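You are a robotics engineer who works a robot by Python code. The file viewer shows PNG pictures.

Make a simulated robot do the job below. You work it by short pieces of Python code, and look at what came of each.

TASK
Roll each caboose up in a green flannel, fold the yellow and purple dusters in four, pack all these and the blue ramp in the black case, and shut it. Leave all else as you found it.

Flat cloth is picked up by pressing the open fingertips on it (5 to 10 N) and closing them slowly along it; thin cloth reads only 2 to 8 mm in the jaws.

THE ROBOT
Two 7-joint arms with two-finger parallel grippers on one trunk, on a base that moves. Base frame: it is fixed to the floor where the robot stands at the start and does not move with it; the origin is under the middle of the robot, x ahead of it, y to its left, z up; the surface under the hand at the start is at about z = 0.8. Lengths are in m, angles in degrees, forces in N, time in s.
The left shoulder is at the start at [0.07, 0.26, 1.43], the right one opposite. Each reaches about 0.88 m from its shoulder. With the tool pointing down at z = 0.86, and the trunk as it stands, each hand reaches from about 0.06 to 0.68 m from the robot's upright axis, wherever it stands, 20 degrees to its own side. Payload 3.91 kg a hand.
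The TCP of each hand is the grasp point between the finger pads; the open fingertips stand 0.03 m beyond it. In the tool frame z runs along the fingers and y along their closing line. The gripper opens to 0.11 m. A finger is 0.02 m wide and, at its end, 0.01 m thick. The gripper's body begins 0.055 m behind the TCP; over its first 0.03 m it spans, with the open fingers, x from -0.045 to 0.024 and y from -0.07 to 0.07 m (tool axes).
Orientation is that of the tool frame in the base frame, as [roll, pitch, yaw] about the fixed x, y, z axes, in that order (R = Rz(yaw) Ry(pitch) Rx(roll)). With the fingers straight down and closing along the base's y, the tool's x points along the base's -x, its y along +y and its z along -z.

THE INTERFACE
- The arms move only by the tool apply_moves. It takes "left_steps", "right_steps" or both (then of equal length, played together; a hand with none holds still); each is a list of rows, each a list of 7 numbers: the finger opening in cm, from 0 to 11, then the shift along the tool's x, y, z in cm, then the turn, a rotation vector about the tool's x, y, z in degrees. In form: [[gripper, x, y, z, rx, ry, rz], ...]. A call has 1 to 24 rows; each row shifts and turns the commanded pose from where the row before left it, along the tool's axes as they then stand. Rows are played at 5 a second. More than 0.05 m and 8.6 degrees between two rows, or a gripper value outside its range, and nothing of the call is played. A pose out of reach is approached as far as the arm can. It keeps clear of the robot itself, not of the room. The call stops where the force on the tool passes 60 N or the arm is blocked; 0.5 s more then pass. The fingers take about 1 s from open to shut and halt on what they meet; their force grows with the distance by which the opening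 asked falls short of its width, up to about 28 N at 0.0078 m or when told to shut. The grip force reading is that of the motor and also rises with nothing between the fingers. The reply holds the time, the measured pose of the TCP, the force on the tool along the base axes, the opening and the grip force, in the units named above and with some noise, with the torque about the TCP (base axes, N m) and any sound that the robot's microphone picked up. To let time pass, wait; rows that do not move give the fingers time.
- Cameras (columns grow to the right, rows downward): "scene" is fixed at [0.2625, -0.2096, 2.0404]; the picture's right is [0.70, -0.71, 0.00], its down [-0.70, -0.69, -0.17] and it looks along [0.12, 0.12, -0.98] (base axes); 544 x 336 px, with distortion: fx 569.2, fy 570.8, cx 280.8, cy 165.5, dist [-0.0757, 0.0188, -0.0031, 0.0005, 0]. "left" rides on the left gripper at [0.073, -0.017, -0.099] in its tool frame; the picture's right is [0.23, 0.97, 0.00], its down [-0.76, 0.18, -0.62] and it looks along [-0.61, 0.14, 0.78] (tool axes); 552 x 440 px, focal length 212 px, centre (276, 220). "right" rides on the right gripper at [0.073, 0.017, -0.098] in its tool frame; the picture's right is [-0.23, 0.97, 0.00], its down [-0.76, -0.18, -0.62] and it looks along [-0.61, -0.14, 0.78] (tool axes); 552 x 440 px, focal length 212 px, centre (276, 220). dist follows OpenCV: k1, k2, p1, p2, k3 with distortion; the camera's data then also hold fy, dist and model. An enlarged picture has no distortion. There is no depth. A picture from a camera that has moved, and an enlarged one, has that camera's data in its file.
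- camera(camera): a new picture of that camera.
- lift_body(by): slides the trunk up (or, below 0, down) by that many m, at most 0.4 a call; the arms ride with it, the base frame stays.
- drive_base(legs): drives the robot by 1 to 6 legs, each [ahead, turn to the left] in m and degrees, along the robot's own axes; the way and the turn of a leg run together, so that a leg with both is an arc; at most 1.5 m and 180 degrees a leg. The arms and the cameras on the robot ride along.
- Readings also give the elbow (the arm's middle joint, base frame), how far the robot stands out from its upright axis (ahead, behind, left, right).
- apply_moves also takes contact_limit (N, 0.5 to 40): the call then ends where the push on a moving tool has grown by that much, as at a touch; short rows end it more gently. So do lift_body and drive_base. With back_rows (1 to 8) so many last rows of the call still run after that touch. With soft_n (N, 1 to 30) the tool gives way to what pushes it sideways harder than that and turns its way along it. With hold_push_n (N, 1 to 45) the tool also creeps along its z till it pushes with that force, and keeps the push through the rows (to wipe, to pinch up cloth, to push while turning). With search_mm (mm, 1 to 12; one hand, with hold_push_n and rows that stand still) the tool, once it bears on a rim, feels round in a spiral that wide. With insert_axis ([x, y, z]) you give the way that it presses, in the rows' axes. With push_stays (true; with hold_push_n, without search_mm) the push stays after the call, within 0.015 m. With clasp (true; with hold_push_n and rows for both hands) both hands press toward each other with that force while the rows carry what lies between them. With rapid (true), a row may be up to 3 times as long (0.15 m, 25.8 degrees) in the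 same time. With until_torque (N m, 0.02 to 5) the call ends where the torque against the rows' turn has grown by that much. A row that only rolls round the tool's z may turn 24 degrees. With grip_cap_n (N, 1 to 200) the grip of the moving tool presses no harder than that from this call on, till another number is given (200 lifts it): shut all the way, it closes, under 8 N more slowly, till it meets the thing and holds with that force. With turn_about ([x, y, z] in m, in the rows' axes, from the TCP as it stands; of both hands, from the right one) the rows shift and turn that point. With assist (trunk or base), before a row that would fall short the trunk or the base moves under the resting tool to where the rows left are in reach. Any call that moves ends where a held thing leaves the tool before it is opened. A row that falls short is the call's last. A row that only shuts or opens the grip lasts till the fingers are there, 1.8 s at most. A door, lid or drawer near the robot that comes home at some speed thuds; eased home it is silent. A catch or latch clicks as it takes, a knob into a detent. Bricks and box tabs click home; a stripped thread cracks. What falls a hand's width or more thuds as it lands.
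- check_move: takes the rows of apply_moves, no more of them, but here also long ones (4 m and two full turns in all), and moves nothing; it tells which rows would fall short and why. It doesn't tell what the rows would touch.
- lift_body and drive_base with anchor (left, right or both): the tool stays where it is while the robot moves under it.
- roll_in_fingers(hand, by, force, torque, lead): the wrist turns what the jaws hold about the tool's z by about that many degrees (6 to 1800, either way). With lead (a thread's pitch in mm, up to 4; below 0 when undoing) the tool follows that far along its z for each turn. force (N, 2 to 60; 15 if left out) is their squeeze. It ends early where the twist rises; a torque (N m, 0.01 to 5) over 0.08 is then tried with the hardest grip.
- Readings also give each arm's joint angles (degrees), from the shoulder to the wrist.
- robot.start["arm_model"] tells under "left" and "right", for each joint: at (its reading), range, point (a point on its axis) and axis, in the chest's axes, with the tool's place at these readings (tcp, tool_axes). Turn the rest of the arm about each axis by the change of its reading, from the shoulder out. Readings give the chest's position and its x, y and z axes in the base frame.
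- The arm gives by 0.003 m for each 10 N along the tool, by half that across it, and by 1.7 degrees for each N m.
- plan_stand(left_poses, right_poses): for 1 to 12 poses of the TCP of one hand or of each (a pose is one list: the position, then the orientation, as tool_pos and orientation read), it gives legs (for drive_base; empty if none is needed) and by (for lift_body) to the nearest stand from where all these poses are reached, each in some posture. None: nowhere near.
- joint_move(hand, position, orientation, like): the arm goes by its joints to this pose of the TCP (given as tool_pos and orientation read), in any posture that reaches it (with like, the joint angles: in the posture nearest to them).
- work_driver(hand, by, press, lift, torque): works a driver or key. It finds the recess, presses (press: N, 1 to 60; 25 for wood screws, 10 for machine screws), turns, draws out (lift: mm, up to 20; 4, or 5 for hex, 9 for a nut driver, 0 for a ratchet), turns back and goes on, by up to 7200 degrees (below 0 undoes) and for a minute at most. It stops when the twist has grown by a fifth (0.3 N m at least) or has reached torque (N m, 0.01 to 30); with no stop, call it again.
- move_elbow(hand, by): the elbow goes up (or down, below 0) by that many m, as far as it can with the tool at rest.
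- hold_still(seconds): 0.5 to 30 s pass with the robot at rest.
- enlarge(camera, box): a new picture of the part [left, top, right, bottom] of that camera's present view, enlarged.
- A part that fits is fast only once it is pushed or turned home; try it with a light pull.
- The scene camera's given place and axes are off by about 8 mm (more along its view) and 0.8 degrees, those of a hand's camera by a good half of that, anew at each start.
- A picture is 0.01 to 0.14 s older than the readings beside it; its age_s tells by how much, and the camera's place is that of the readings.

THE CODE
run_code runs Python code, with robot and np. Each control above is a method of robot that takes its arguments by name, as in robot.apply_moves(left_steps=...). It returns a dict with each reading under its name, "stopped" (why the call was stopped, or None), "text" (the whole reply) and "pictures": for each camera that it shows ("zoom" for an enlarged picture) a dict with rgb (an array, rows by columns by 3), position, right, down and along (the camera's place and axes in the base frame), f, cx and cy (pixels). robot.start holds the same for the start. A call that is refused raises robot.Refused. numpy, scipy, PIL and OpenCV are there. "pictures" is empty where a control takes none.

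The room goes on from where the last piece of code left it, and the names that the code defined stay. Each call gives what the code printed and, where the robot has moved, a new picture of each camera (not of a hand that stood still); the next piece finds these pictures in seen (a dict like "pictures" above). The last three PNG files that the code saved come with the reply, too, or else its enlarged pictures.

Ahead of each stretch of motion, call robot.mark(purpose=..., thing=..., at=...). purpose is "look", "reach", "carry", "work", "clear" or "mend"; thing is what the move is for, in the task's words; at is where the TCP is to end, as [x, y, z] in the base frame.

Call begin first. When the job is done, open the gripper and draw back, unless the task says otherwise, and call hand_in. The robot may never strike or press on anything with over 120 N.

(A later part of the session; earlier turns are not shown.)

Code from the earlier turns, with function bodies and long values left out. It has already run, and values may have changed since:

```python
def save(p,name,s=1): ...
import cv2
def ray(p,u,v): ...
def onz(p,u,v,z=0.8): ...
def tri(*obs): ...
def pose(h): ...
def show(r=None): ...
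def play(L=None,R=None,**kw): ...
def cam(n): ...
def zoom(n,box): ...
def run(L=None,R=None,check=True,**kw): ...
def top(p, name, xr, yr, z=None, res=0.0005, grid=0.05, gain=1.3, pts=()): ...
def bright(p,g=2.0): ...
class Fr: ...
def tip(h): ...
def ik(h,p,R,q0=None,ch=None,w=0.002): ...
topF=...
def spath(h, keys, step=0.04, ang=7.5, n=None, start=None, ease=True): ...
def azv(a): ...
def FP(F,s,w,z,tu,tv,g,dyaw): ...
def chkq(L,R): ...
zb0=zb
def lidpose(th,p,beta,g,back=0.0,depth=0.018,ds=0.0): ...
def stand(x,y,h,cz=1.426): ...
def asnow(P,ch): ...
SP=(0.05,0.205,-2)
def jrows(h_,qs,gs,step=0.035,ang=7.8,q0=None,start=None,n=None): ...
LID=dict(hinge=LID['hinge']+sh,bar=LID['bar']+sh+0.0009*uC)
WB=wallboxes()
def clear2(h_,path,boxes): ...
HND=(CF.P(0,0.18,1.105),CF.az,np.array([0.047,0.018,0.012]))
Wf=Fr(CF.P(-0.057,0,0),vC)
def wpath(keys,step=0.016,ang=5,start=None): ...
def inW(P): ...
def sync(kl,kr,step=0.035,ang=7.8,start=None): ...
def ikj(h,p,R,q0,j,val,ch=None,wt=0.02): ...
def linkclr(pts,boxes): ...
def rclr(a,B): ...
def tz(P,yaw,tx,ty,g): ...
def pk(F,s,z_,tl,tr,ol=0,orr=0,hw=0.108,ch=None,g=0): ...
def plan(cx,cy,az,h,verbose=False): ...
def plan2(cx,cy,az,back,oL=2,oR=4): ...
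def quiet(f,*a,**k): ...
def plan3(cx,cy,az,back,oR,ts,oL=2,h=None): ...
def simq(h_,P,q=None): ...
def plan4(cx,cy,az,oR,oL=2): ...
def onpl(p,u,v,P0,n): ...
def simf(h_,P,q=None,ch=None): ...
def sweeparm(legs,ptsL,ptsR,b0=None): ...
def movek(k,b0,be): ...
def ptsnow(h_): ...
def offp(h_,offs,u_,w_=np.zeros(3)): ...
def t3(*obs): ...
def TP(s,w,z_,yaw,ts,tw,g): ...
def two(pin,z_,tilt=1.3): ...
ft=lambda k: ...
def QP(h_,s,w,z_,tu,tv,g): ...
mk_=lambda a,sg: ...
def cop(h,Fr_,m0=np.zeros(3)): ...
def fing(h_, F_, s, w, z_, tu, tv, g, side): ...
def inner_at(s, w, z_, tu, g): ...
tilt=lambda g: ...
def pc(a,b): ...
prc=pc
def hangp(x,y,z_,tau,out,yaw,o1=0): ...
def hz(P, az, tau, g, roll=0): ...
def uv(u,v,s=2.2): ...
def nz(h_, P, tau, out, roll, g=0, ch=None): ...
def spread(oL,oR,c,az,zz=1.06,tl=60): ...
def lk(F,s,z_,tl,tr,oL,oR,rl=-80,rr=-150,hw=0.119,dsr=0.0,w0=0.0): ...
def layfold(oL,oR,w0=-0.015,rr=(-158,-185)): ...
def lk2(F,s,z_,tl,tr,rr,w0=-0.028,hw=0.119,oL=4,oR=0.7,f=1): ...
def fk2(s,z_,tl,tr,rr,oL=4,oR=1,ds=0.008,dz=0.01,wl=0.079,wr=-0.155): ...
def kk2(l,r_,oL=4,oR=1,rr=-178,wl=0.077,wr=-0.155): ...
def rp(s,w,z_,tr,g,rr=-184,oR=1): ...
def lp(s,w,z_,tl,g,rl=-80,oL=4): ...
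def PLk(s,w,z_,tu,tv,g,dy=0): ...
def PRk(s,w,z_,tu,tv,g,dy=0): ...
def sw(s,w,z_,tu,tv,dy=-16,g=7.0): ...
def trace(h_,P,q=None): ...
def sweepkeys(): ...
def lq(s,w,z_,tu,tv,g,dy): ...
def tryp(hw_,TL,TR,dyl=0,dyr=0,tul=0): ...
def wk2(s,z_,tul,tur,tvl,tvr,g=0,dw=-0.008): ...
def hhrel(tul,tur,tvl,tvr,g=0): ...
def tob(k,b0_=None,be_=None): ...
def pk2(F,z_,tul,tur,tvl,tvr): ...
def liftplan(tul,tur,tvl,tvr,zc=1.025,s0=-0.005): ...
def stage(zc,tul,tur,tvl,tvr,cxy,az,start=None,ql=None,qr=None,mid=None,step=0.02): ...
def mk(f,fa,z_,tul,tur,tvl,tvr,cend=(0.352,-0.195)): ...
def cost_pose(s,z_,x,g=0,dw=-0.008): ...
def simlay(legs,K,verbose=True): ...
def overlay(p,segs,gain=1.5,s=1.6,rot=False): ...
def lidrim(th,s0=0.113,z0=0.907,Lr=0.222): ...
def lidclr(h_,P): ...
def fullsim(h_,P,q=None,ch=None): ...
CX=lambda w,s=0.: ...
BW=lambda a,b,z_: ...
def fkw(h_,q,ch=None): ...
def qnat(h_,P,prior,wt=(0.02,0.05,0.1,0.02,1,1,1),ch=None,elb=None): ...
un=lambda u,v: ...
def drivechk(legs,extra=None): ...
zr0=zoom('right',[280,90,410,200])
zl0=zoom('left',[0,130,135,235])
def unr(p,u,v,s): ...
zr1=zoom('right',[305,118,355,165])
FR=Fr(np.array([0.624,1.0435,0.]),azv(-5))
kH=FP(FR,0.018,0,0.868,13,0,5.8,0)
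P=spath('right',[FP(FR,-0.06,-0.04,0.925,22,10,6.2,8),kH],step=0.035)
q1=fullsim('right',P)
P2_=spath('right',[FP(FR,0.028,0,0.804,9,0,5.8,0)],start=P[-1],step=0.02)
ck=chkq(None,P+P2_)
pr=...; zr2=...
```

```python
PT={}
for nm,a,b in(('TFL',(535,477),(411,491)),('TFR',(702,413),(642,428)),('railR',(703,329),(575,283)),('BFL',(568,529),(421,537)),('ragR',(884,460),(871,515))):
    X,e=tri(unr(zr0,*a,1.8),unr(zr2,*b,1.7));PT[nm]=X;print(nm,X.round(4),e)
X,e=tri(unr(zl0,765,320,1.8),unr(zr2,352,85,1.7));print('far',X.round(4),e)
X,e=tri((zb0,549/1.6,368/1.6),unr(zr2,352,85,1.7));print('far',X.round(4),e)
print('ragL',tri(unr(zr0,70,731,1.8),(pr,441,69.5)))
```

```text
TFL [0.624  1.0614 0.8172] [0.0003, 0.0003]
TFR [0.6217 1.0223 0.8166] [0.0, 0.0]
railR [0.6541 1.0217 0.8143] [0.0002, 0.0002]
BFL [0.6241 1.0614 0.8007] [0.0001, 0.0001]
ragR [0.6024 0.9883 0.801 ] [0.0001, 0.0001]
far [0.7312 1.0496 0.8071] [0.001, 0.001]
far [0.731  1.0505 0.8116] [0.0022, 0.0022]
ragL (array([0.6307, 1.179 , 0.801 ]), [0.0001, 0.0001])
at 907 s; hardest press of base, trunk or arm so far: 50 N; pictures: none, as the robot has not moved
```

```python
FR=Fr(np.array([0.6228,1.0418,0.]),azv(-3.6))
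P=spath('right',[FP(FR,0.033,0,0.835,11.5,0,5.6,0),FP(FR,0.035,0,0.8045,11,0,5.6,0)],step=0.014);fullsim('right',P)
r=run(R=P,contact_limit=4);print(FR.loc(tip('right')))
pr=cam('right');zr3=zoom('right',[170,70,390,250]);save(np.ascontiguousarray(np.rot90(bright(zr3,1.15),2)),'r.png',1.7)
zl3=zoom('left',[0,110,160,240]);save(np.ascontiguousarray(np.rot90(bright(zl3,0.95),2)),'l.png',1.5)
```

```text
right 7 err 0.0 j2 margin 2.7 near sing None j4 56.0 j5 3.0 7.0 j6 -77.0 -59.0 wall 1.377 {'lid': 0.505, 'rail': 0.774} end [ 39. -13. -23.  28.   3. -59.  31.] [0.37 0.92 1.16]
[(5, 7, -76), (4, 6, -73), (4, 5, -71), (4, 4, -68), (3, 4, -64), (3, 3, -61), (3, 3, -58)]
right 7 rows; err 0.0 elbow [0.33 0.89 1.12] [0.37 0.92 1.16] j5pt y 1.01 j5 3.0 7.0 j6 -77.0 end q [ 39. -13. -23.  28.   3. -59.  31.]
check: every row is in reach
  !! hardest press of base, trunk or arm so far: 50 N
  !! stops so far: 3
left [0.4681, 1.3994, 0.9516] [166.8, 29.6, 172.1] F [0.4, 0.5, 0.4] w 0.0302 gf 0.1 el [0.069, 1.425, 1.066] q [-7.0, 16.6, -11.0, 114.7, 4.3, -76.0, 4.4]
right [0.6521, 1.04, 0.8343] [179.9, 11.0, 176.5] F [-0.7, 0.4, 0.1] w 0.0557 gf 0.1 el [0.367, 0.919, 1.162] q [38.3, -13.1, -22.5, 28.7, 3.5, -59.3, 30.0]
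t 910.4 base [0.0391, 1.0597, 3.9] chest [0.038, 1.0601, 1.4312] out [0.65, 0.28, 0.43, 0.33]
[0.0351 0.0001 0.8049]
at 910 s; hardest press of base, trunk or arm so far: 50 N; pictures: scene, right, r.png, l.png
```

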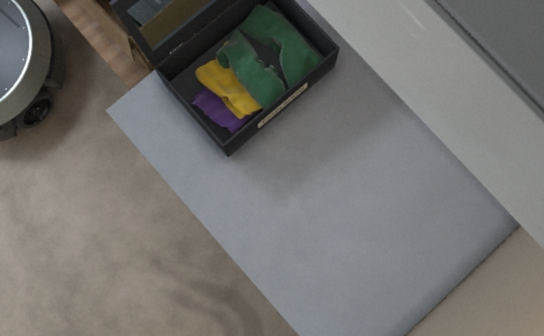

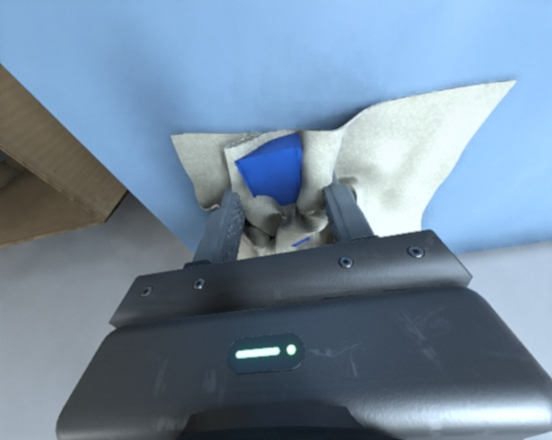

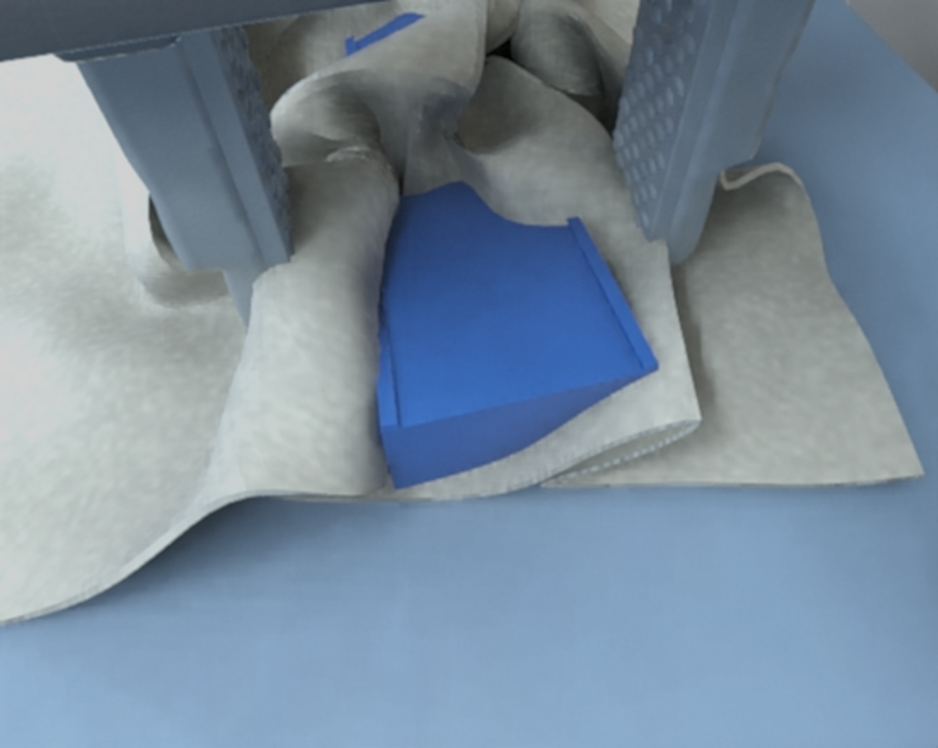

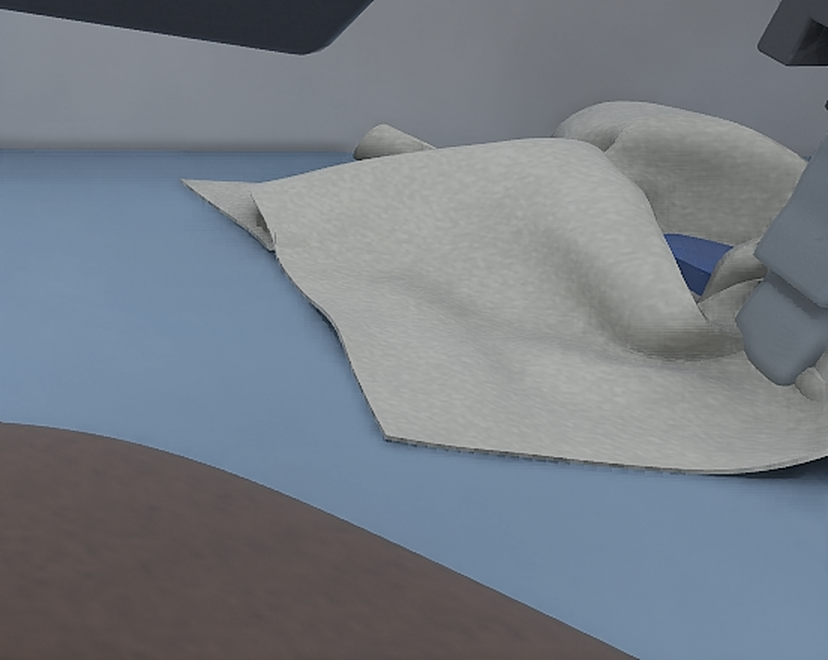

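```python
r=play(R=[[4.6,0,0,0,0,0,0],[0,0,0,0,0,0,0]],grip_cap_n=15);show(r)
if 0.028<r['right_width']<0.045:
    robot.mark(purpose='carry',thing='blue ramp',at=Wf.P(-0.04,0.02,0.86).tolist())
    P=spath('right',[FP(FR,0.022,0,0.809,11,0,0,0),FP(FR,-0.005,0,0.815,11,0,0,0)],step=0.012)
    r=run(R=P,contact_limit=5)
pr=cam('right');zr4=zoom('right',[170,70,390,250]);save(np.ascontiguousarray(np.rot90(bright(zr4,1.15),2)),'r.png',1.7)
zl4=zoom('left',[0,110,160,240]);save(np.ascontiguousarray(np.rot90(bright(zl4,0.95),2)),'l.png',1.5)
```

```text
!! hardest press of base, trunk or arm so far: 50 N
  !! stops so far: 3
left [0.468, 1.3994, 0.9516] [166.8, 29.6, 172.1] F [0.3, 0.5, 0.1] w 0.0302 gf 0.1 el [0.069, 1.425, 1.066] q [-7.0, 16.6, -11.0, 114.7, 4.3, -76.0, 4.4]
right [0.6522, 1.0404, 0.835] [-180.0, 11.0, 176.6] F [-0.1, 0.2, 0.5] w 0.037 gf 13.5 el [0.367, 0.919, 1.162] q [38.3, -13.1, -22.5, 28.7, 3.5, -59.5, 30.0]
t 911.8 base [0.0391, 1.0597, 3.9] chest [0.0379, 1.0601, 1.4312] out [0.65, 0.28, 0.43, 0.33]
right 5 rows; err 0.0 elbow [0.32 0.9  1.12] [0.36 0.92 1.15] j5pt y 1.01 j5 4.0 7.0 j6 -71.0 end q [ 28. -10. -27.  51.   7. -71.  30.]
check: every row is in reach
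  !! hardest press of base, trunk or arm so far: 50 N
  !! stops so far: 3
left [0.4678, 1.3993, 0.9518] [166.7, 29.6, 172.1] F [0.4, 0.4, 0.0] w 0.0302 gf 0.2 el [0.069, 1.425, 1.066] q [-7.0, 16.6, -11.0, 114.7, 4.3, -76.0, 4.4]
right [0.6117, 1.0425, 0.8443] [-180.0, 10.9, 176.0] F [-0.3, 0.5, -0.2] w 0.0367 gf 13.4 el [0.315, 0.899, 1.116] q [27.6, -10.2, -27.0, 50.6, 7.4, -70.6, 29.5]
t 913.8 base [0.0391, 1.0597, 3.9] chest [0.0376, 1.0599, 1.4312] out [0.61, 0.28, 0.43, 0.33]
at 914 s; hardest press of base, trunk or arm so far: 50 N; pictures: scene, right, r.png, l.png
```

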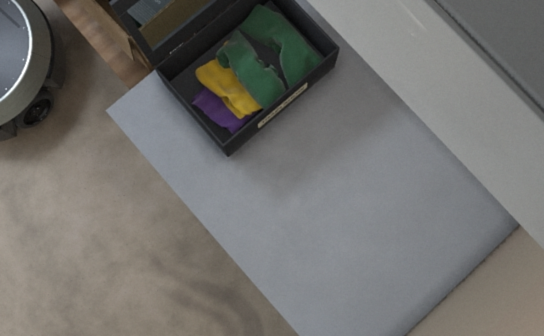

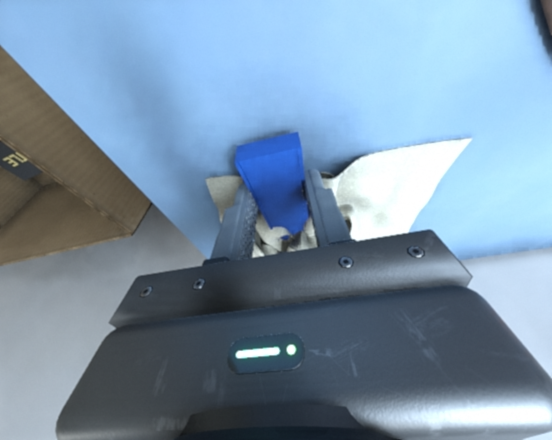

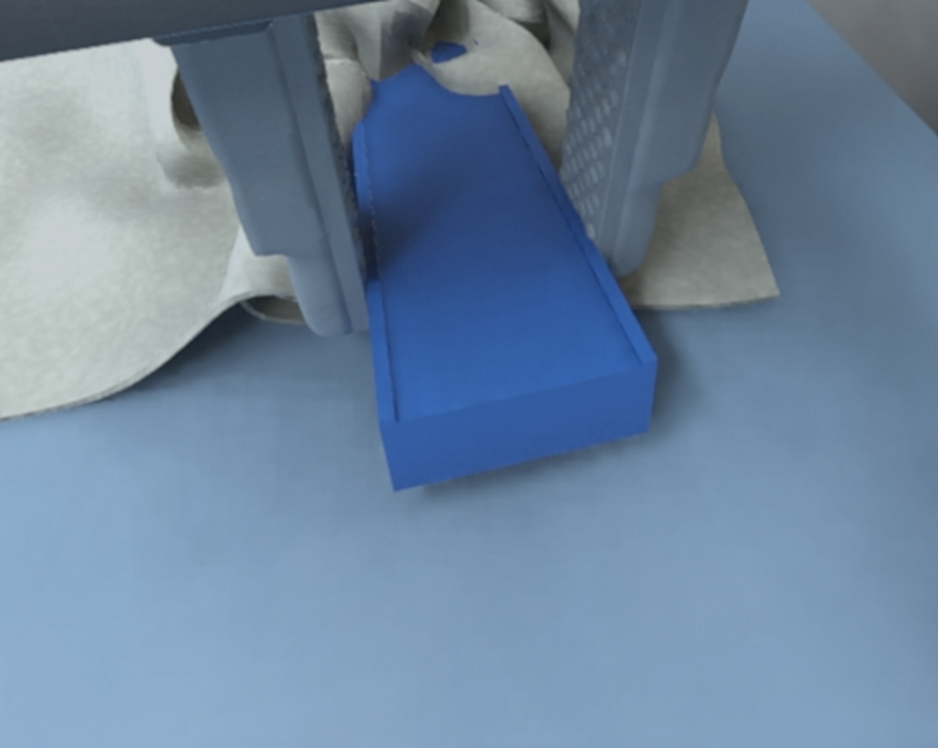

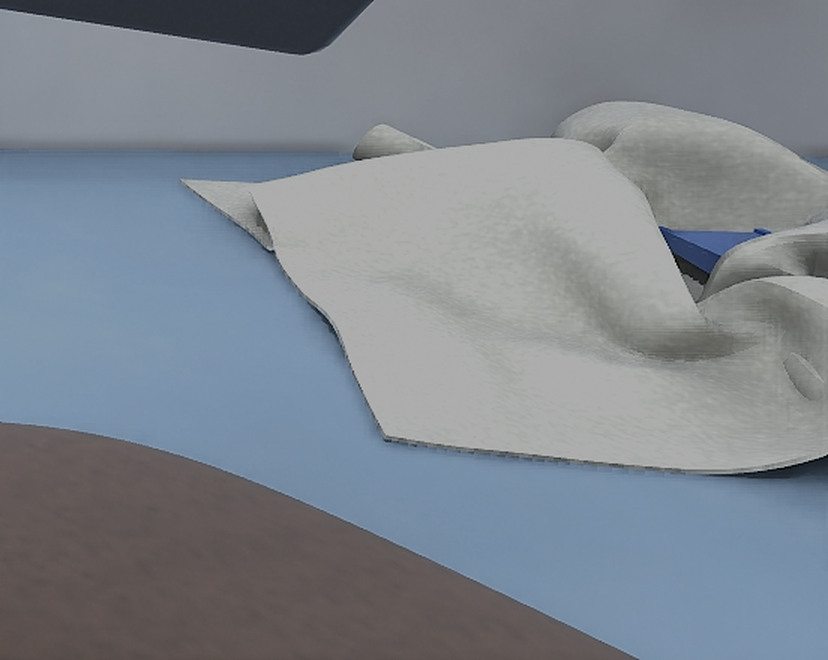

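```python
prc(229,247)
```

```text
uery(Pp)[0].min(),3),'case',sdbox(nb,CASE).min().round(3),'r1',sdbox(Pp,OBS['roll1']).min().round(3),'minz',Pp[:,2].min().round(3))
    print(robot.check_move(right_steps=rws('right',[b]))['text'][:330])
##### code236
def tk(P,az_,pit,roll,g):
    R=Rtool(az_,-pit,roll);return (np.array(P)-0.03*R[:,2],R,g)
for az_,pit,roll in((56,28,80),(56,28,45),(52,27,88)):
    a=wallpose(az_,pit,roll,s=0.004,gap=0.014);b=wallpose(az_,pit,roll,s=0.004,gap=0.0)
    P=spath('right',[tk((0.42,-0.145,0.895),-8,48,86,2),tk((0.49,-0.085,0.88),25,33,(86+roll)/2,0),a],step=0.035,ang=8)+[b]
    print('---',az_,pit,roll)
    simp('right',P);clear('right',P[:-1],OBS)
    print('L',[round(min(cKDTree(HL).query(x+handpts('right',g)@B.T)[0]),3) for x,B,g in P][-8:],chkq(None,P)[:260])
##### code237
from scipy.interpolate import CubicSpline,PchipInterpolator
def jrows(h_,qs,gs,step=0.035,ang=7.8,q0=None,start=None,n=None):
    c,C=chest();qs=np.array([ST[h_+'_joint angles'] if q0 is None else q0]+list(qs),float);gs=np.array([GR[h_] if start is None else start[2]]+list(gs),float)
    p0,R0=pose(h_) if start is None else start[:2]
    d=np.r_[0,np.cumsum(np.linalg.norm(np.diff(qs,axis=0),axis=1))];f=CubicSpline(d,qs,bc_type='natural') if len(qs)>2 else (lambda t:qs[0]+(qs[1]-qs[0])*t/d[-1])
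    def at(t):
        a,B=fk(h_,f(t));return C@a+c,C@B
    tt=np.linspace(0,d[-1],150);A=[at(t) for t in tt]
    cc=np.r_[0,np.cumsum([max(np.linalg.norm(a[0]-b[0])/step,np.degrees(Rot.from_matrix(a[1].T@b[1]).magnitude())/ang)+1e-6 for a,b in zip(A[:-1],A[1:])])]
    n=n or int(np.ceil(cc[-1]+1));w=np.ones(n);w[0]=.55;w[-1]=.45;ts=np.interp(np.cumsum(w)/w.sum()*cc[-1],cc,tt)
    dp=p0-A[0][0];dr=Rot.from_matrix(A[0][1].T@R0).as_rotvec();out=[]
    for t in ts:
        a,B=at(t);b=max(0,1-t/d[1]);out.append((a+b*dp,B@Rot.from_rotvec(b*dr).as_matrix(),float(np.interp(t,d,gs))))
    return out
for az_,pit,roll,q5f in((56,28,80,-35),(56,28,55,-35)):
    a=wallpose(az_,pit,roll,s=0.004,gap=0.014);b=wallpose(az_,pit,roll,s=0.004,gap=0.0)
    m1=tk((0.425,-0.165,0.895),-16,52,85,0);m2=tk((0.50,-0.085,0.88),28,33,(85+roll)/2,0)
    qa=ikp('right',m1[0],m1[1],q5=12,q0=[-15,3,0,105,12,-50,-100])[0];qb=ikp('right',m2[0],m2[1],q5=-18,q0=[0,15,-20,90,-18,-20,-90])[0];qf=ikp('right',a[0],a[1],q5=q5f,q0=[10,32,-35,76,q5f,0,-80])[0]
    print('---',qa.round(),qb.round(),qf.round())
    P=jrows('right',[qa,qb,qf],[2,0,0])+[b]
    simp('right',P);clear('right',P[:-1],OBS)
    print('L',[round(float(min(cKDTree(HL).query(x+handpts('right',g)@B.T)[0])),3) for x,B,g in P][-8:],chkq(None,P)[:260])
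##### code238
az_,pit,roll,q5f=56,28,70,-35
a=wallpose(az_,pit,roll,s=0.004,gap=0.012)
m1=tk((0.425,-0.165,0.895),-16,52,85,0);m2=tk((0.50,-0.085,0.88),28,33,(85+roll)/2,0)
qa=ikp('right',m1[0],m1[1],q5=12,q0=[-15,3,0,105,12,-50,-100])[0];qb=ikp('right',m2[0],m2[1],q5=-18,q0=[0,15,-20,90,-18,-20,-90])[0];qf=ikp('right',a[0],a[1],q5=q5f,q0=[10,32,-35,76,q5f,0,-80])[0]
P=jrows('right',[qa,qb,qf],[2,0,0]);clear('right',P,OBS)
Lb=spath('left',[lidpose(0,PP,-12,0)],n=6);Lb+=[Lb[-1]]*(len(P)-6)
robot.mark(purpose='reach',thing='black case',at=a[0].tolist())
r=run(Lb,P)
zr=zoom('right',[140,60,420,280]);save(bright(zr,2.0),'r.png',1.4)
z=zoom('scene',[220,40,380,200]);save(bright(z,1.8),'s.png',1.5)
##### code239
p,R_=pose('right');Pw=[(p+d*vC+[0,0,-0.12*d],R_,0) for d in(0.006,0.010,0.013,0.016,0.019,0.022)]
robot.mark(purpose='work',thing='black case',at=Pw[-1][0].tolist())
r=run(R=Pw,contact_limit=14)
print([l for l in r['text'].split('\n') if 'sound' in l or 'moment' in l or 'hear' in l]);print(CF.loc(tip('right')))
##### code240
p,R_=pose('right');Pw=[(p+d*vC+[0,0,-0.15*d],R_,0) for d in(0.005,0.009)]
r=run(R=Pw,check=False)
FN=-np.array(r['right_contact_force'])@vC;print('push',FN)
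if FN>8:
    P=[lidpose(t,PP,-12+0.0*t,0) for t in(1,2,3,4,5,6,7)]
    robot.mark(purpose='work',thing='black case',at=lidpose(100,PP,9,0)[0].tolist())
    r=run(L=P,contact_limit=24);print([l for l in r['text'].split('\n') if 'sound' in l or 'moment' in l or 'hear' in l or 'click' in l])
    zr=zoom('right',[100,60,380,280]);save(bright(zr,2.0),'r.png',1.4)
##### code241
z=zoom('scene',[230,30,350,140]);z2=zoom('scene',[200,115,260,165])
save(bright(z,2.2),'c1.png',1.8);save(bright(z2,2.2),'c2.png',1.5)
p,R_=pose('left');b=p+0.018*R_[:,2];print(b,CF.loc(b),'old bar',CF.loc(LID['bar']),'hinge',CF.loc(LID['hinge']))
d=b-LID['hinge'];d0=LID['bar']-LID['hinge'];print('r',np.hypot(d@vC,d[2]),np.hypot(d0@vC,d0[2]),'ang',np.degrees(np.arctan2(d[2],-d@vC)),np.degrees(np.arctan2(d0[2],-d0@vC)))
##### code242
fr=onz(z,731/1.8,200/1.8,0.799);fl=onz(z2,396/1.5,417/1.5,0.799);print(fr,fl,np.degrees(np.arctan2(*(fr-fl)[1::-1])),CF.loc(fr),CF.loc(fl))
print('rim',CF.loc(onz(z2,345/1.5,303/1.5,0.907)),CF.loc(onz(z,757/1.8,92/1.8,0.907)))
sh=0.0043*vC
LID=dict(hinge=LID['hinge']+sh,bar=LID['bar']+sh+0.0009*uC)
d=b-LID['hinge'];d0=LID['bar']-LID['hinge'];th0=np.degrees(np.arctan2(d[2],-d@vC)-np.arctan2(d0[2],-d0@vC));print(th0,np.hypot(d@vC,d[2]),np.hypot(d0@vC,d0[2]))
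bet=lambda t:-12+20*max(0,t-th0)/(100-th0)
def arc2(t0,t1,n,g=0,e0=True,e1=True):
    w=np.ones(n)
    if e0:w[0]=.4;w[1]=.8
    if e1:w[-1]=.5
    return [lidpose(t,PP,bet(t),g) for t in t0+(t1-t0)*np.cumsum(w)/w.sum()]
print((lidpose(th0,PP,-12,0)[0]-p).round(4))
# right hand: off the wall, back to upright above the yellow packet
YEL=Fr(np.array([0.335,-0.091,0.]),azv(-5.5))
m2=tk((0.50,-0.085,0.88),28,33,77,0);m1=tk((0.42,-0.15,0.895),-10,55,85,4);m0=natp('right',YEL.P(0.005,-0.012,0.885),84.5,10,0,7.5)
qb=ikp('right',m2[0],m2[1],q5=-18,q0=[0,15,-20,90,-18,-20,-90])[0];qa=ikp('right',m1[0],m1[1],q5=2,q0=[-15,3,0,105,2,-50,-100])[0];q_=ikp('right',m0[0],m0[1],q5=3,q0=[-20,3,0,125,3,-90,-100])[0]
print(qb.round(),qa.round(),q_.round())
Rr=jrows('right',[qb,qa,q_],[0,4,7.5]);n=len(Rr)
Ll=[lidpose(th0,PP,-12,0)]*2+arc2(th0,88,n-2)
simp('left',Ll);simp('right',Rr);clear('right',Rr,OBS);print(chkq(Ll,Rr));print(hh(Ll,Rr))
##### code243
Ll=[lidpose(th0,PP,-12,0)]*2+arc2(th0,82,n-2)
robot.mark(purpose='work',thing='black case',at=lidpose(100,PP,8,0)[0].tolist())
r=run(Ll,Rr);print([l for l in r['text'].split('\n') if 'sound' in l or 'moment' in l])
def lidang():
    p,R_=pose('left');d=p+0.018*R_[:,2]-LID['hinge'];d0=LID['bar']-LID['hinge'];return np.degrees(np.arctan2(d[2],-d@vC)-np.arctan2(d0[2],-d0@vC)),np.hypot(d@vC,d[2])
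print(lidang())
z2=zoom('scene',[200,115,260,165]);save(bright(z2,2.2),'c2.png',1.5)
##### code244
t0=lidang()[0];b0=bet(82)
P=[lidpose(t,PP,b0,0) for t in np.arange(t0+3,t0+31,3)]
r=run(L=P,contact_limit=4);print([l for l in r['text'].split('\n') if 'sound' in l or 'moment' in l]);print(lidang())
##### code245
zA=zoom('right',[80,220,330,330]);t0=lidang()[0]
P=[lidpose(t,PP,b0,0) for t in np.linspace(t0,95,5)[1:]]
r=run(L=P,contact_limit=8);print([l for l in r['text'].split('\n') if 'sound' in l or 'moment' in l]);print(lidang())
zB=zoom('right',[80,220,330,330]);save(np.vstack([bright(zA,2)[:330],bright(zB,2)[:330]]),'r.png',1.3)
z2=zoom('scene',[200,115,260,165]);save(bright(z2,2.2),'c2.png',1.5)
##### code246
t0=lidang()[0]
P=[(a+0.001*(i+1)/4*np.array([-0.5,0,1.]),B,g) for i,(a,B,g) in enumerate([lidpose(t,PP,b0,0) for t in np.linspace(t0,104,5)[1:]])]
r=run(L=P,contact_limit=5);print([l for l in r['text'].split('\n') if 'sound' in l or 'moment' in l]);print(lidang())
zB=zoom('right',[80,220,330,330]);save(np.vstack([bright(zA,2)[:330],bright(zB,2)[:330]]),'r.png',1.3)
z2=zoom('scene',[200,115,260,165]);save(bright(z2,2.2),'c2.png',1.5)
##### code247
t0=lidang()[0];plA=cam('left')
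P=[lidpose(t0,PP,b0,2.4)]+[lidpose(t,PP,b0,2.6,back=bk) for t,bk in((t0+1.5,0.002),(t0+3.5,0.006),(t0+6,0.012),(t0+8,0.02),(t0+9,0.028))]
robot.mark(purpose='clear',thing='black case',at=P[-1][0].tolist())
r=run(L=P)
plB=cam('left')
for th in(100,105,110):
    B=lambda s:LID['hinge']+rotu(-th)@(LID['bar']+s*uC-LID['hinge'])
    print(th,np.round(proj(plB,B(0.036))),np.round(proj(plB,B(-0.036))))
at 914 s; hardest press of base, trunk or arm so far: 50 N; pictures: none, as the robot has not moved
```

```python
prc(224,233); print(LID,HND)
```

```text
##### code224
robot.mark(purpose='reach',thing='black case',at=[float(x) for x in lidpose(0,55,-12,3)[0]])
r=upd(robot.drive_base(legs=legsA));show(r);print(r.get('stopped'))
tL=asnow([lidpose(0,55,-12,3,back=0.06)],chF)[0];tR=asnow([natp('right',np.array([0.345,-0.13,0.92]),86,8,0,5,chF)],chF)[0]
print(tL[0],params(tL[1]),tR[0],params(tR[1]),params(pose('left')[1]),params(pose('right')[1]))
L,R=sp2([tL],[tR],step=0.035,ang=8)
print(len(L),hh.__class__)
simp('left',L,verbose=True);simp('right',R);clear('left',L,OBS);clear('right',R,OBS);print(chkq(L,R))
##### code225
zh=zoom('left',[350,110,530,280]);save(bright(zh,1.8),'l.png',1.8)
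zh2=zoom('left',[375,220,445,276]);save(bright(zh2,1.5),'l2.png',1.3)
zs1=zoom('scene',[130,0,430,200]);zs2=zoom('scene',[190,130,430,300]);zs3=zoom('scene',[130,90,240,200]);zs4=zoom('scene',[310,70,420,180])
top(cam('scene'),'t.png',(0.22,0.76),(-0.42,0.32),z=0.81,res=0.0006,grid=0.05,gain=1.3)
prb=cam('right')
##### code226
k=1.8;k2=1.3
print('BL top',tri((zh,607/k,289/k),(zc,162/k,236/k)))
print('FL top',tri((zh,103/k,724/k),(zc,406/k,502/k)))
print('foot near',tri((zh2,200/k2,300/k2),(z,338/k,393/k)))
print('foot far',tri((zh2,380/k2,245/k2),(z,503/k,257/k)))
print('bend near',tri((zh2,300/k2,398/k2),(z,347/k,360/k)))
print('bend far',tri((zh2,445/k2,347/k2),(z,490/k,238/k)))
for nm,p_,u,v in(('lid underside BL',zh,583/k,272/k),('lid top BL',zh,607/k,289/k),('bottom BL',zh,295/k,65/k),('lid underside FL',zh,86/k,712/k)):
    o,d=np.array(p_['position']),None
    P1=onx(p_,u,v,0.383 if 'BL' in nm else 0.369);print(nm,P1.round(4),CF.loc(P1))
print('bar mid',[ony(zh2,378/k2,375/k2,yy).round(4) for yy in(0.050,0.052,0.054)])
##### code227
LID=dict(hinge=CF.P(0,0.114,0.9075),bar=np.array([0.531,0.0533,0.943]))
tR=asnow([natp('right',np.array([0.335,-0.125,0.90]),86,12,0,5,chF)],chF)[0]
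R=spath('right',[tR],step=0.04,ang=8)
robot.mark(purpose='reach',thing='yellow duster',at=[0.335,-0.092,0.84])
r=run(R=R)
tL=asnow([lidpose(0,55,-12,3,back=0.06)],chF)[0]
q1,JP=jchk('left',tL,q5=15,g=3)
robot.mark(purpose='reach',thing='black case',at=[float(x) for x in lidpose(0,55,-12,3)[0]])
try:
    r=jm('left',tL[0],tL[1],q1);show(r)
except robot.Refused as e: print('refused',e)
##### code228
pl=cam('left');leg=onz(pl,148,136,0.0);print('leg',leg.round(3),np.linalg.norm(leg[:2]-SP[:2]),onz(pl,26,98,0).round(3))
##### code229
k=1.5
for nm,u,v in(('far',433,262),('mid',412,380),('near',390,500)):
    print(nm,onz(zl,u/k,v/k,0.943).round(4),CF.loc(onz(zl,u/k,v/k,0.943)))
print('feet',tri((zl,407/k,260/k),(zh2,380/1.3,245/1.3)),tri((zl,355/k,532/k),(zh2,200/1.3,300/1.3)))
print(CF.loc(LID['bar']))
PP=50
##### code230
LID['bar']=np.array([0.5315,0.0537,0.943])
A=spath('left',[lidpose(0,PP+1,-12,2.8,back=0.03),lidpose(0,PP,-12,2.8)],step=0.02)
A+= [lidpose(0,PP,-12,0)]
robot.mark(purpose='reach',thing='black case',at=A[-1][0].tolist())
r=run(L=A)
zl=zoom('left',[190,60,390,260]);save(bright(zl,1.3),'l.png',1.3)
##### code231
p,R_=pose('left');LID['bar']=p+0.018*R_[:,2];print(LID['bar'])
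P=arc(0,7,4,ease=False)
robot.mark(purpose='work',thing='black case',at=lidpose(100,PP,9,0)[0].tolist())
r=run(L=P,contact_limit=12);print(r.get('stopped'));print([l for l in r['text'].split('\n') if 'sound' in l or 'moment' in l or 'hear' in l])
z=zoom('scene',[200,10,360,170]);save(bright(z,2.0),'s.png',1.5)
##### code232
zr=zoom('right',[80,220,280,330]);save(bright(zr,2.2),'r.png',1.8)
z=zoom('scene',[230,30,350,140]);save(bright(z,2.2),'c1.png',1.8)
z2=zoom('scene',[200,115,260,165]);save(bright(z2,2.2),'c2.png',1.5)
##### code233
BOX=(CF.P(0,0.002,0.8535),-3.7,np.array([0.158,0.111,0.0545]));CASE=(CF.P(0,0.001,0.8575),-3.7,np.array([0.160,0.113,0.0585]));OBS['case']=CASE
{'hinge': array([0.5432, 0.2609, 0.9075]), 'bar': array([0.5297, 0.0566, 0.9447])} (array([0.5481, 0.3259, 1.105 ]), np.float64(-3.7000000000000006), array([0.047, 0.018, 0.012]))
at 914 s; hardest press of base, trunk or arm so far: 50 N; pictures: none, as the robot has not moved
```

```python
print(SP);chS=stand(SP[0],SP[1],SP[2],1.431)
C3=CX(0.022,-0.04)
kPl=FP(C3,0,0,0.826,4,11,0,90);kTr=FP(C3,-0.005,-0.04,0.95,20,20,0,90)
for tu in(0,4,8):
    k=FP(C3,0,0,0.826,tu,11,4.6,90);q=ik('right',k[0],k[1],[10,0,-30,100,0,-85,-45],ch=chS);print(tu,q[0].round(),round(q[1],4),'margin',round(q[0][1]+7+0.23*max(q[0][0],0),1));clear2('right',[k],WB)
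kT=asnow([kTr],chS)[0];print(kT[0])
P=spath('right',[FP(FR,-0.07,0,0.86,14,0,0,0),FP(FR,-0.135,-0.04,0.925,24,8,0,35),kT],step=0.033);q1=fullsim('right',P);print(chkq(None,P))
Pp=spath('right',[FP(C3,0,0,0.90,12,15,0,90),kPl],start=kTr,step=0.02);fullsim('right',Pp,q1,chS);clear2('right',Pp,WB);print(chkq(None,P+asnow(Pp,chS)))
kLp=lidpose(112,50,4,2.8,back=0.06);kLn=asnow([kLp],chS)[0];qL=ik('left',kLn[0],kLn[1],[-2,39,-27,103,-9,27,-49]);print(kLp[0],qL[0].round(),qL[1])
L=jrows('left',[qL[0]],[2.8]);print(len(L),len(P));fullsim('left',L);print(chkq(L,None));print(np.array([a for a,_,_ in L]).round(2))
```

```text
(0.05, 0.205, -2)
0 [  6.  -9.   0.  83. -63. -88. -24.] 0.0001 margin -0.8
right {'near': (0.005, 1), 'far': (0.162, 1), 'front': (0.022, 1), 'back': (0.119, 1), 'lid': (0.125, 1), 'minz': 0.824}
4 [  1.  -8.  -7.  90. -36. -85. -46.] 0.0 margin -0.6
right {'near': (-0.0, 1), 'far': (0.168, 1), 'front': (0.019, 1), 'back': (0.119, 1), 'lid': (0.125, 1), 'minz': 0.8218}
8 [ -3.  -6. -13.  94. -15. -82. -61.] 0.0 margin 0.9
right {'near': (-0.001, 1), 'far': (0.174, 1), 'front': (0.016, 1), 'back': (0.119, 1), 'lid': (0.125, 1), 'minz': 0.8197}
[0.4374 0.9575 0.9767]
right 18 err 0.0001 j2 margin -0.6 near sing -0.6 j4 121.0 j5 -19.0 58.0 j6 -95.0 -74.0 wall 1.229 {'lid': 0.411, 'rail': 0.728} end [  -6.   -7.  -20.  121.   58.  -95. -131.] [0.11 0.86 1.06]
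[(4, 8, -74), (6, 11, -79), (8, 13, -83), (11, 12, -86), (14, 10, -87), (16, 8, -88), (19, 6, -88), (20, 3, -87), (20, 0, -85), (18, -4, -84), (15, -8, -84), (9, -14, -84), (2, -19, -84), (-1, 14, -85), (0, 42, -87), (0, 52, -90), (0, 56, -93), (0, 57, -94)]
every row is in reach
right 9 err 0.0002 j2 margin -3.2 near sing -3.2 j4 119.0 j5 -27.0 62.0 j6 -94.0 -86.0 wall 0.466 {'lid': 0.094, 'rail': 0.214} end [ -0.  -8.  -8.  91. -27. -86. -54.] [0.14 0.   1.06]
[(1, 57, -93), (2, 57, -93), (2, 57, -92), (1, 57, -91), (0, 62, -91), (-2, 61, -89), (-3, 29, -87), (-3, 0, -86), (-1, -26, -85)]
right {'near': (-0.0, 9), 'far': (0.168, 9), 'front': (0.019, 9), 'back': (0.119, 9), 'lid': (0.125, 9), 'minz': 0.8234}
every row is in reach
[0.5037 0.4318 1.0649] [ -7.  40. -24.  98.  -7.  38. -47.] 1.2004775276873345e-06
17 18
left 17 err 0.0 j2 margin 24.8 near sing None j4 114.0 j5 -2.0 4.0 j6 -72.0 38.0 wall 1.905 {'lid': 0.999, 'rail': 1.228} end [ -6.  42. -28.  98.  -2.  38. -45.] [0.07 1.57 1.14]
[(25, 3, -72), (27, 3, -65), (29, 3, -59), (30, 3, -52), (32, 3, -45), (33, 2, -38), (35, 2, -32), (36, 1, -25), (38, 1, -18), (39, 0, -11), (41, 0, -3), (42, 0, 3), (44, 0, 11), (45, -1, 18), (47, -1, 26), (49, -1, 34), (49, -1, 38)]
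every row is in reach
[[0.48 1.4  0.95]
 [0.49 1.4  0.96]
 [0.5  1.4  0.96]
 [0.51 1.39 0.97]
 [0.52 1.39 0.98]
 [0.53 1.39 0.98]
 [0.54 1.38 0.99]
 [0.54 1.37 1.  ]
 [0.54 1.37 1.  ]
 [0.54 1.36 1.01]
 [0.53 1.35 1.02]
 [0.53 1.35 1.03]
 [0.52 1.34 1.04]
 [0.51 1.34 1.04]
 [0.49 1.33 1.05]
 [0.47 1.33 1.06]
 [0.47 1.33 1.07]]
at 914 s; hardest press of base, trunk or arm so far: 50 N; pictures: scene
```

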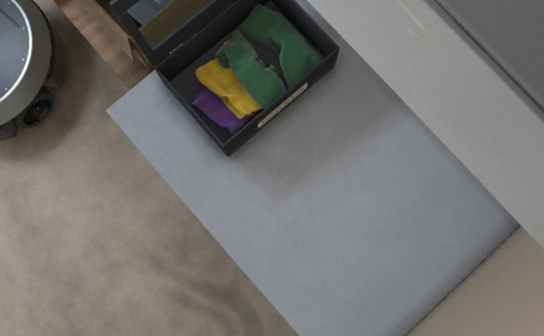

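```python
zC=zoom('scene',[165,0,345,150]);save(topF(zC,Wf,(-0.13,0.13),(-0.23,0.12),0.83,res=0.0004,gain=1.5),'a.png')
for Q in((-0.04,0.19,12),(-0.05,0.18,16),(-0.02,0.2,10)):
    chQ=stand(*Q,1.431);C3=CX(0.02,-0.04)
    k=FP(C3,0,0,0.83,1,11,4.6,90);q=ik('right',k[0],k[1],[10,0,-10,90,0,-85,-60],ch=chQ);print(Q,q[0].round(),round(q[1],4),'margin',round(q[0][1]+7+0.23*max(q[0][0],0),1));
    for tu,tv in((18,12),(22,8)):
        kTr=FP(C3,-0.01,-0.04,0.945,tu,tv,0,90);Pp=spath('right',[kTr],start=k,step=0.02);fullsim('right',Pp,q[0],chQ)
clear2('right',[k],WB)
```

```text
(-0.04, 0.19, 12) [  7.  -9.  10.  86. -21. -89. -62.] 0.0 margin -0.7
right 8 err 0.0003 j2 margin -2.3 near sing -2.3 j4 117.0 j5 -84.0 15.0 j6 -94.0 -90.0 wall 0.461 {'lid': 0.132, 'rail': 0.21} end [ -3.  -5.  -2. 117.  15. -94. -90.] [ 0.08 -0.01  1.05]
[(-1, -35, -89), (-1, -59, -90), (-2, -83, -93), (-2, 2, -92), (0, 15, -92), (1, 15, -93), (1, 14, -93), (2, 14, -93)]
right 8 err 0.0001 j2 margin -1.2 near sing -1.2 j4 118.0 j5 -55.0 -24.0 j6 -91.0 -89.0 wall 0.446 {'lid': 0.131, 'rail': 0.212} end [ -4.  -4.   2. 118. -25. -91. -55.] [ 0.08 -0.03  1.05]
[(0, -30, -89), (-1, -41, -89), (-1, -54, -90), (-1, -29, -90), (0, -24, -90), (1, -24, -90), (3, -24, -90), (3, -24, -90)]
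(-0.05, 0.18, 16) [  7.  -9.  13.  87. -18. -89. -65.] 0.0 margin -0.7
right 8 err 0.0003 j2 margin -2.6 near sing -2.6 j4 118.0 j5 -84.0 15.0 j6 -94.0 -90.0 wall 0.457 {'lid': 0.132, 'rail': 0.21} end [ -4.  -5.   1. 118.  14. -94. -89.] [ 0.09 -0.02  1.05]
[(-1, -32, -89), (-1, -59, -90), (-3, -83, -94), (-2, 4, -92), (0, 14, -92), (1, 14, -93), (1, 14, -93), (2, 14, -93)]
right 8 err 0.0001 j2 margin -1.3 near sing -1.3 j4 119.0 j5 -39.0 -16.0 j6 -91.0 -90.0 wall 0.431 {'lid': 0.131, 'rail': 0.212} end [ -5.  -2.   2. 119. -17. -90. -57.] [ 0.08 -0.04  1.05]
[(-1, -27, -89), (-1, -38, -90), (-1, -31, -90), (0, -16, -90), (1, -16, -90), (2, -16, -90), (4, -16, -90), (5, -17, -90)]
(-0.02, 0.2, 10) [  6.  -9.  12.  87. -37. -89. -50.] 0.0 margin -1.0
right 8 err 0.0006 j2 margin -5.5 near sing -5.5 j4 119.0 j5 -83.0 16.0 j6 -95.0 -90.0 wall 0.464 {'lid': 0.132, 'rail': 0.21} end [ -5.  -5.  -4. 119.  15. -94. -91.] [ 0.08 -0.01  1.05]
[(0, -55, -89), (-1, -83, -91), (-5, -82, -94), (-2, 8, -92), (0, 15, -93), (1, 15, -93), (1, 15, -93), (2, 15, -94)]
right 8 err 0.0003 j2 margin -2.3 near sing -2.3 j4 120.0 j5 -84.0 -20.0 j6 -93.0 -90.0 wall 0.447 {'lid': 0.131, 'rail': 0.212} end [ -7.  -3.  -1. 120. -20. -90. -58.] [ 0.08 -0.03  1.05]
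[(0, -51, -89), (0, -69, -90), (-2, -83, -92), (-2, -23, -90), (0, -19, -90), (1, -19, -90), (3, -20, -90), (4, -20, -90)]
right {'near': (0.006, 1), 'far': (0.162, 1), 'front': (0.025, 1), 'back': (0.119, 1), 'lid': (0.125, 1), 'minz': 0.8275}
at 914 s; hardest press of base, trunk or arm so far: 50 N; pictures: a.png
```

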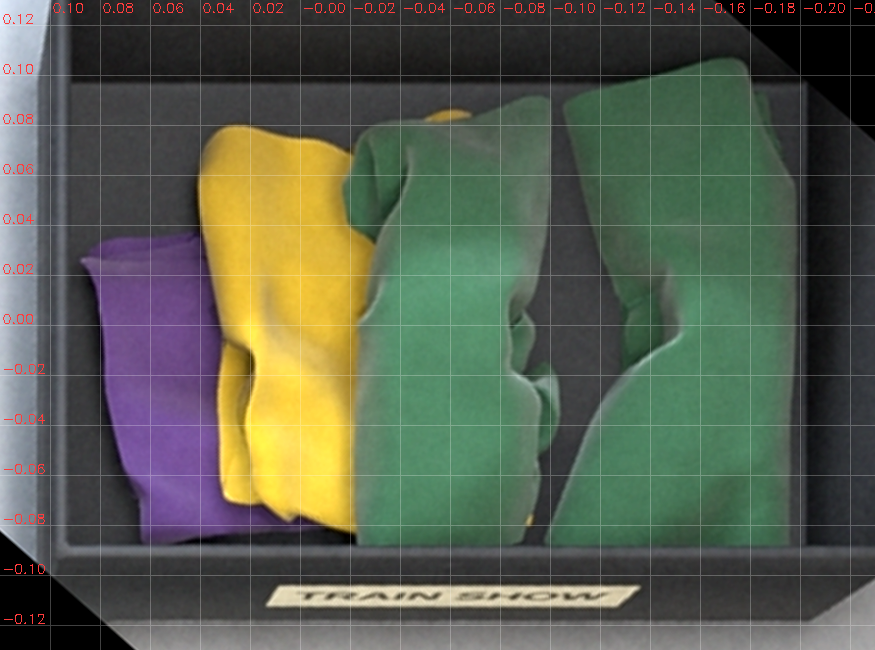

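```python
for Q in(SP,(0.03,0.2,2),(0.0,0.2,5)):
    chQ=stand(*Q,1.431);C3=CX(0.014,-0.042)
    for tu,tv in((3,0),(4,-4)):
        k=FP(C3,0,0,0.83,tu,tv,4.6,90);q=ik('right',k[0],k[1],[10,0,-10,90,0,-85,-60],ch=chQ);print('##',Q,tu,tv,q[0].round(),round(q[1],4),'margin',round(q[0][1]+7+0.23*max(q[0][0],0),1));
        kTr=FP(C3,0.0,-0.04,0.96,24,2,0,90);Pp=spath('right',[FP(C3,0,0,0.90,14,tv/2,0,90),kTr],start=k,step=0.02);fullsim('right',Pp,q[0],chQ)
clear2('right',[k],WB)
```

```text
## (0.05, 0.205, -2) 3 0 [  6.  -1. -29.  89.  -2. -92. -57.] 0.0 margin 6.8
right 9 err 0.0 j2 margin 7.8 near sing 7.8 j4 121.0 j5 -2.0 -1.0 j6 -97.0 -92.0 wall 0.33 {'lid': 0.089, 'rail': 0.208} end [  5.  16. -42. 121.  -1. -96. -42.] [ 0.16 -0.15  1.07]
[(8, -1, -92), (10, -1, -93), (12, -1, -94), (14, 0, -95), (17, 0, -96), (19, 0, -96), (21, -1, -96), (23, -1, -96), (25, -1, -95)]
## (0.05, 0.205, -2) 4 -4 [  8.   1. -36.  88.  -1. -93. -52.] 0.0 margin 9.8
right 9 err 0.0 j2 margin 10.6 near sing 10.6 j4 121.0 j5 -0.0 0.0 j6 -98.0 -94.0 wall 0.328 {'lid': 0.075, 'rail': 0.21} end [  6.  17. -43. 121.   0. -96. -43.] [ 0.17 -0.15  1.07]
[(11, 0, -93), (12, 0, -95), (14, 0, -96), (16, 0, -96), (18, 0, -97), (20, 0, -97), (22, 0, -97), (24, 0, -96), (25, 0, -95)]
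## (0.03, 0.2, 2) 3 0 [  6.  -1. -25.  88.  -2. -92. -57.] 0.0 margin 7.2
right 9 err 0.0 j2 margin 8.1 near sing 8.1 j4 121.0 j5 -1.0 -0.0 j6 -97.0 -92.0 wall 0.331 {'lid': 0.089, 'rail': 0.208} end [  4.  17. -38. 121.  -1. -96. -43.] [ 0.16 -0.15  1.07]
[(8, -1, -92), (10, 0, -93), (12, 0, -94), (15, 0, -95), (17, 0, -96), (19, 0, -96), (21, 0, -96), (24, 0, -96), (25, 0, -95)]
## (0.03, 0.2, 2) 4 -4 [  8.   1. -32.  87.  -0. -93. -52.] 0.0 margin 10.3
right 9 err 0.0 j2 margin 11.1 near sing 11.1 j4 121.0 j5 0.0 1.0 j6 -97.0 -94.0 wall 0.328 {'lid': 0.075, 'rail': 0.21} end [  5.  17. -39. 121.   1. -96. -44.] [ 0.17 -0.15  1.07]
[(11, 0, -93), (13, 0, -94), (15, 0, -96), (16, 1, -96), (18, 1, -97), (20, 0, -97), (22, 0, -97), (24, 1, -96), (25, 1, -95)]
## (0.0, 0.2, 5) 3 0 [  8.  -1. -20.  86.  -2. -91. -59.] 0.0 margin 7.4
right 9 err 0.0 j2 margin 8.2 near sing 8.2 j4 119.0 j5 -1.0 0.0 j6 -96.0 -92.0 wall 0.346 {'lid': 0.089, 'rail': 0.208} end [  4.  15. -32. 119.   0. -95. -48.] [ 0.15 -0.13  1.06]
[(8, -1, -91), (10, 0, -93), (12, 0, -94), (14, 0, -94), (16, 0, -95), (18, 0, -95), (20, 0, -95), (22, 0, -95), (23, 0, -95)]
## (0.0, 0.2, 5) 4 -4 [ 10.   1. -27.  85.   0. -92. -54.] 0.0 margin 10.4
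right 9 err 0.0 j2 margin 11.2 near sing 11.2 j4 119.0 j5 0.0 2.0 j6 -97.0 -93.0 wall 0.344 {'lid': 0.075, 'rail': 0.21} end [  4.  15. -33. 119.   2. -95. -48.] [ 0.15 -0.13  1.06]
[(11, 0, -93), (13, 0, -94), (14, 1, -95), (16, 1, -96), (18, 1, -96), (19, 1, -96), (21, 1, -96), (23, 1, -95), (23, 1, -95)]
right {'near': (0.008, 1), 'far': (0.161, 1), 'front': (0.04, 1), 'back': (0.097, 1), 'lid': (0.086, 1), 'minz': 0.8271}
at 914 s; hardest press of base, trunk or arm so far: 50 N; pictures: none, as the robot has not moved
```

```python
kPick=FP(FR,0.035,0,0.8045,11,0,0,0)
RMP=np.array([FR.P(s_,w_,z_) for s_ in np.linspace(0,0.165,8) for w_ in(-0.019,0.019) for z_ in(0.799,0.817-0.085*s_)]);RMPt=(RMP-kPick[0])@kPick[1]
C3=CX(0.014,-0.042);kTr=FP(C3,0.0,-0.045,0.965,24,2,0,90);kT=asnow([kTr],chS)[0]
P=spath('right',[FP(FR,-0.075,0,0.85,14,0,0,0),FP(FR,-0.135,-0.04,0.92,22,3,0,35),kT],step=0.033);q1=fullsim('right',P);ck=chkq(None,P);print(ck,'ramp min z',min((a+RMPt@B.T)[:,2].min() for a,B,g in P).round(3),(kT[0]+RMPt@kT[1].T)[:,2].min().round(3))
if ck.startswith('every'):
    r=run(R=P)
    pr=cam('right');save(bright(pr,1.1),'r.png',1.6);pl=cam('left');zl5=zoom('left',[0,110,160,240]);save(np.ascontiguousarray(np.rot90(bright(zl5,0.95),2)),'l.png',1.5)
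    ex=pose('right')[0]+RMPt@pose('right')[1].T
    for legs in([[-0.17,86],[-0.50,0],[-0.39,-92],[0.37,0]],[[-0.17,86],[-0.56,0],[-0.29,-92],[0.30,0]],[[-0.17,86],[-0.62,0],[-0.2,-92],[0.245,0]]):print(legs);drivechk(legs,ex)
```

```text
right 18 err 0.0 j2 margin 3.7 near sing 7.5 j4 123.0 j5 -11.0 14.0 j6 -97.0 -74.0 wall 1.215 {'lid': 0.395, 'rail': 0.712} end [  2.  13. -35. 123. -11. -97. -41.] [0.17 0.74 1.06]
[(4, 9, -73), (5, 11, -78), (7, 14, -82), (10, 13, -85), (14, 11, -87), (17, 9, -89), (19, 7, -90), (21, 4, -91), (22, 2, -92), (23, 0, -93), (23, -2, -94), (23, -4, -95), (23, -5, -96), (22, -7, -96), (22, -8, -96), (21, -9, -97), (21, -10, -96), (21, -10, -96)]
every row is in reach ramp min z 0.816 0.934
right 18 rows; err 0.0 elbow [0.17 0.74 1.06] [0.3  0.89 1.1 ] j5pt y 0.89 j5 -11.0 14.0 j6 -97.0 end q [  2.  13. -35. 123. -11. -97. -41.]
check: every row is in reach
  !! hardest press of base, trunk or arm so far: 50 N
  !! stops so far: 3
left [0.468, 1.3994, 0.9517] [166.8, 29.6, 172.1] F [0.1, 0.7, 0.0] w 0.0302 gf 0.0 el [0.069, 1.425, 1.066] q [-7.0, 16.6, -11.0, 114.7, 4.3, -76.0, 4.4]
right [0.4487, 0.9591, 0.9917] [-155.9, 1.8, -86.6] F [-0.3, 0.3, 0.2] w 0.0367 gf 13.3 el [0.168, 0.74, 1.06] q [2.0, 13.0, -34.4, 122.4, -10.6, -96.3, -41.9]
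t 918.0 base [0.0391, 1.0597, 3.9] chest [0.0379, 1.0599, 1.4312] out [0.48, 0.28, 0.43, 0.4]
[[-0.17, 86], [-0.5, 0], [-0.39, -92], [0.37, 0]]
left lid 0.09 at [-0.04  0.19 -2.1 ] rightwall 0.923 xmax 0.538 zmin 0.917 end tcp [[0.512 0.483 0.952]]
right lid 0.075 at [-0.09  0.35 66.9 ] rightwall 0.334 xmax 0.495 zmin 0.933 end tcp [[0.447 0.048 0.992]]
base: legs [0.381, 0.43] wall 0.66 xmax 0.05 end [ 0.05  0.19 -2.1 ]
[[-0.17, 86], [-0.56, 0], [-0.29, -92], [0.3, 0]]
left lid 0.095 at [-0.07  0.2  -2.1 ] rightwall 0.896 xmax 0.533 zmin 0.917 end tcp [[0.507 0.488 0.952]]
right lid 0.067 at [-0.08  0.32 66.9 ] rightwall 0.339 xmax 0.489 zmin 0.933 end tcp [[0.442 0.052 0.992]]
base: legs [0.383, 0.43] wall 0.665 xmax 0.045 end [ 0.045  0.195 -2.1  ]
[[-0.17, 86], [-0.62, 0], [-0.2, -92], [0.245, 0]]
left lid 0.093 at [-0.04  0.2  -2.1 ] rightwall 0.836 xmax 0.536 zmin 0.917 end tcp [[0.51  0.486 0.952]]
right lid 0.059 at [-0.13  0.22 32.4 ] rightwall 0.337 xmax 0.492 zmin 0.933 end tcp [[0.445 0.05  0.992]]
base: legs [0.382, 0.43] wall 0.663 xmax 0.048 end [ 0.048  0.193 -2.1  ]
at 918 s; hardest press of base, trunk or arm so far: 50 N; pictures: scene, right, r.png, l.png
```

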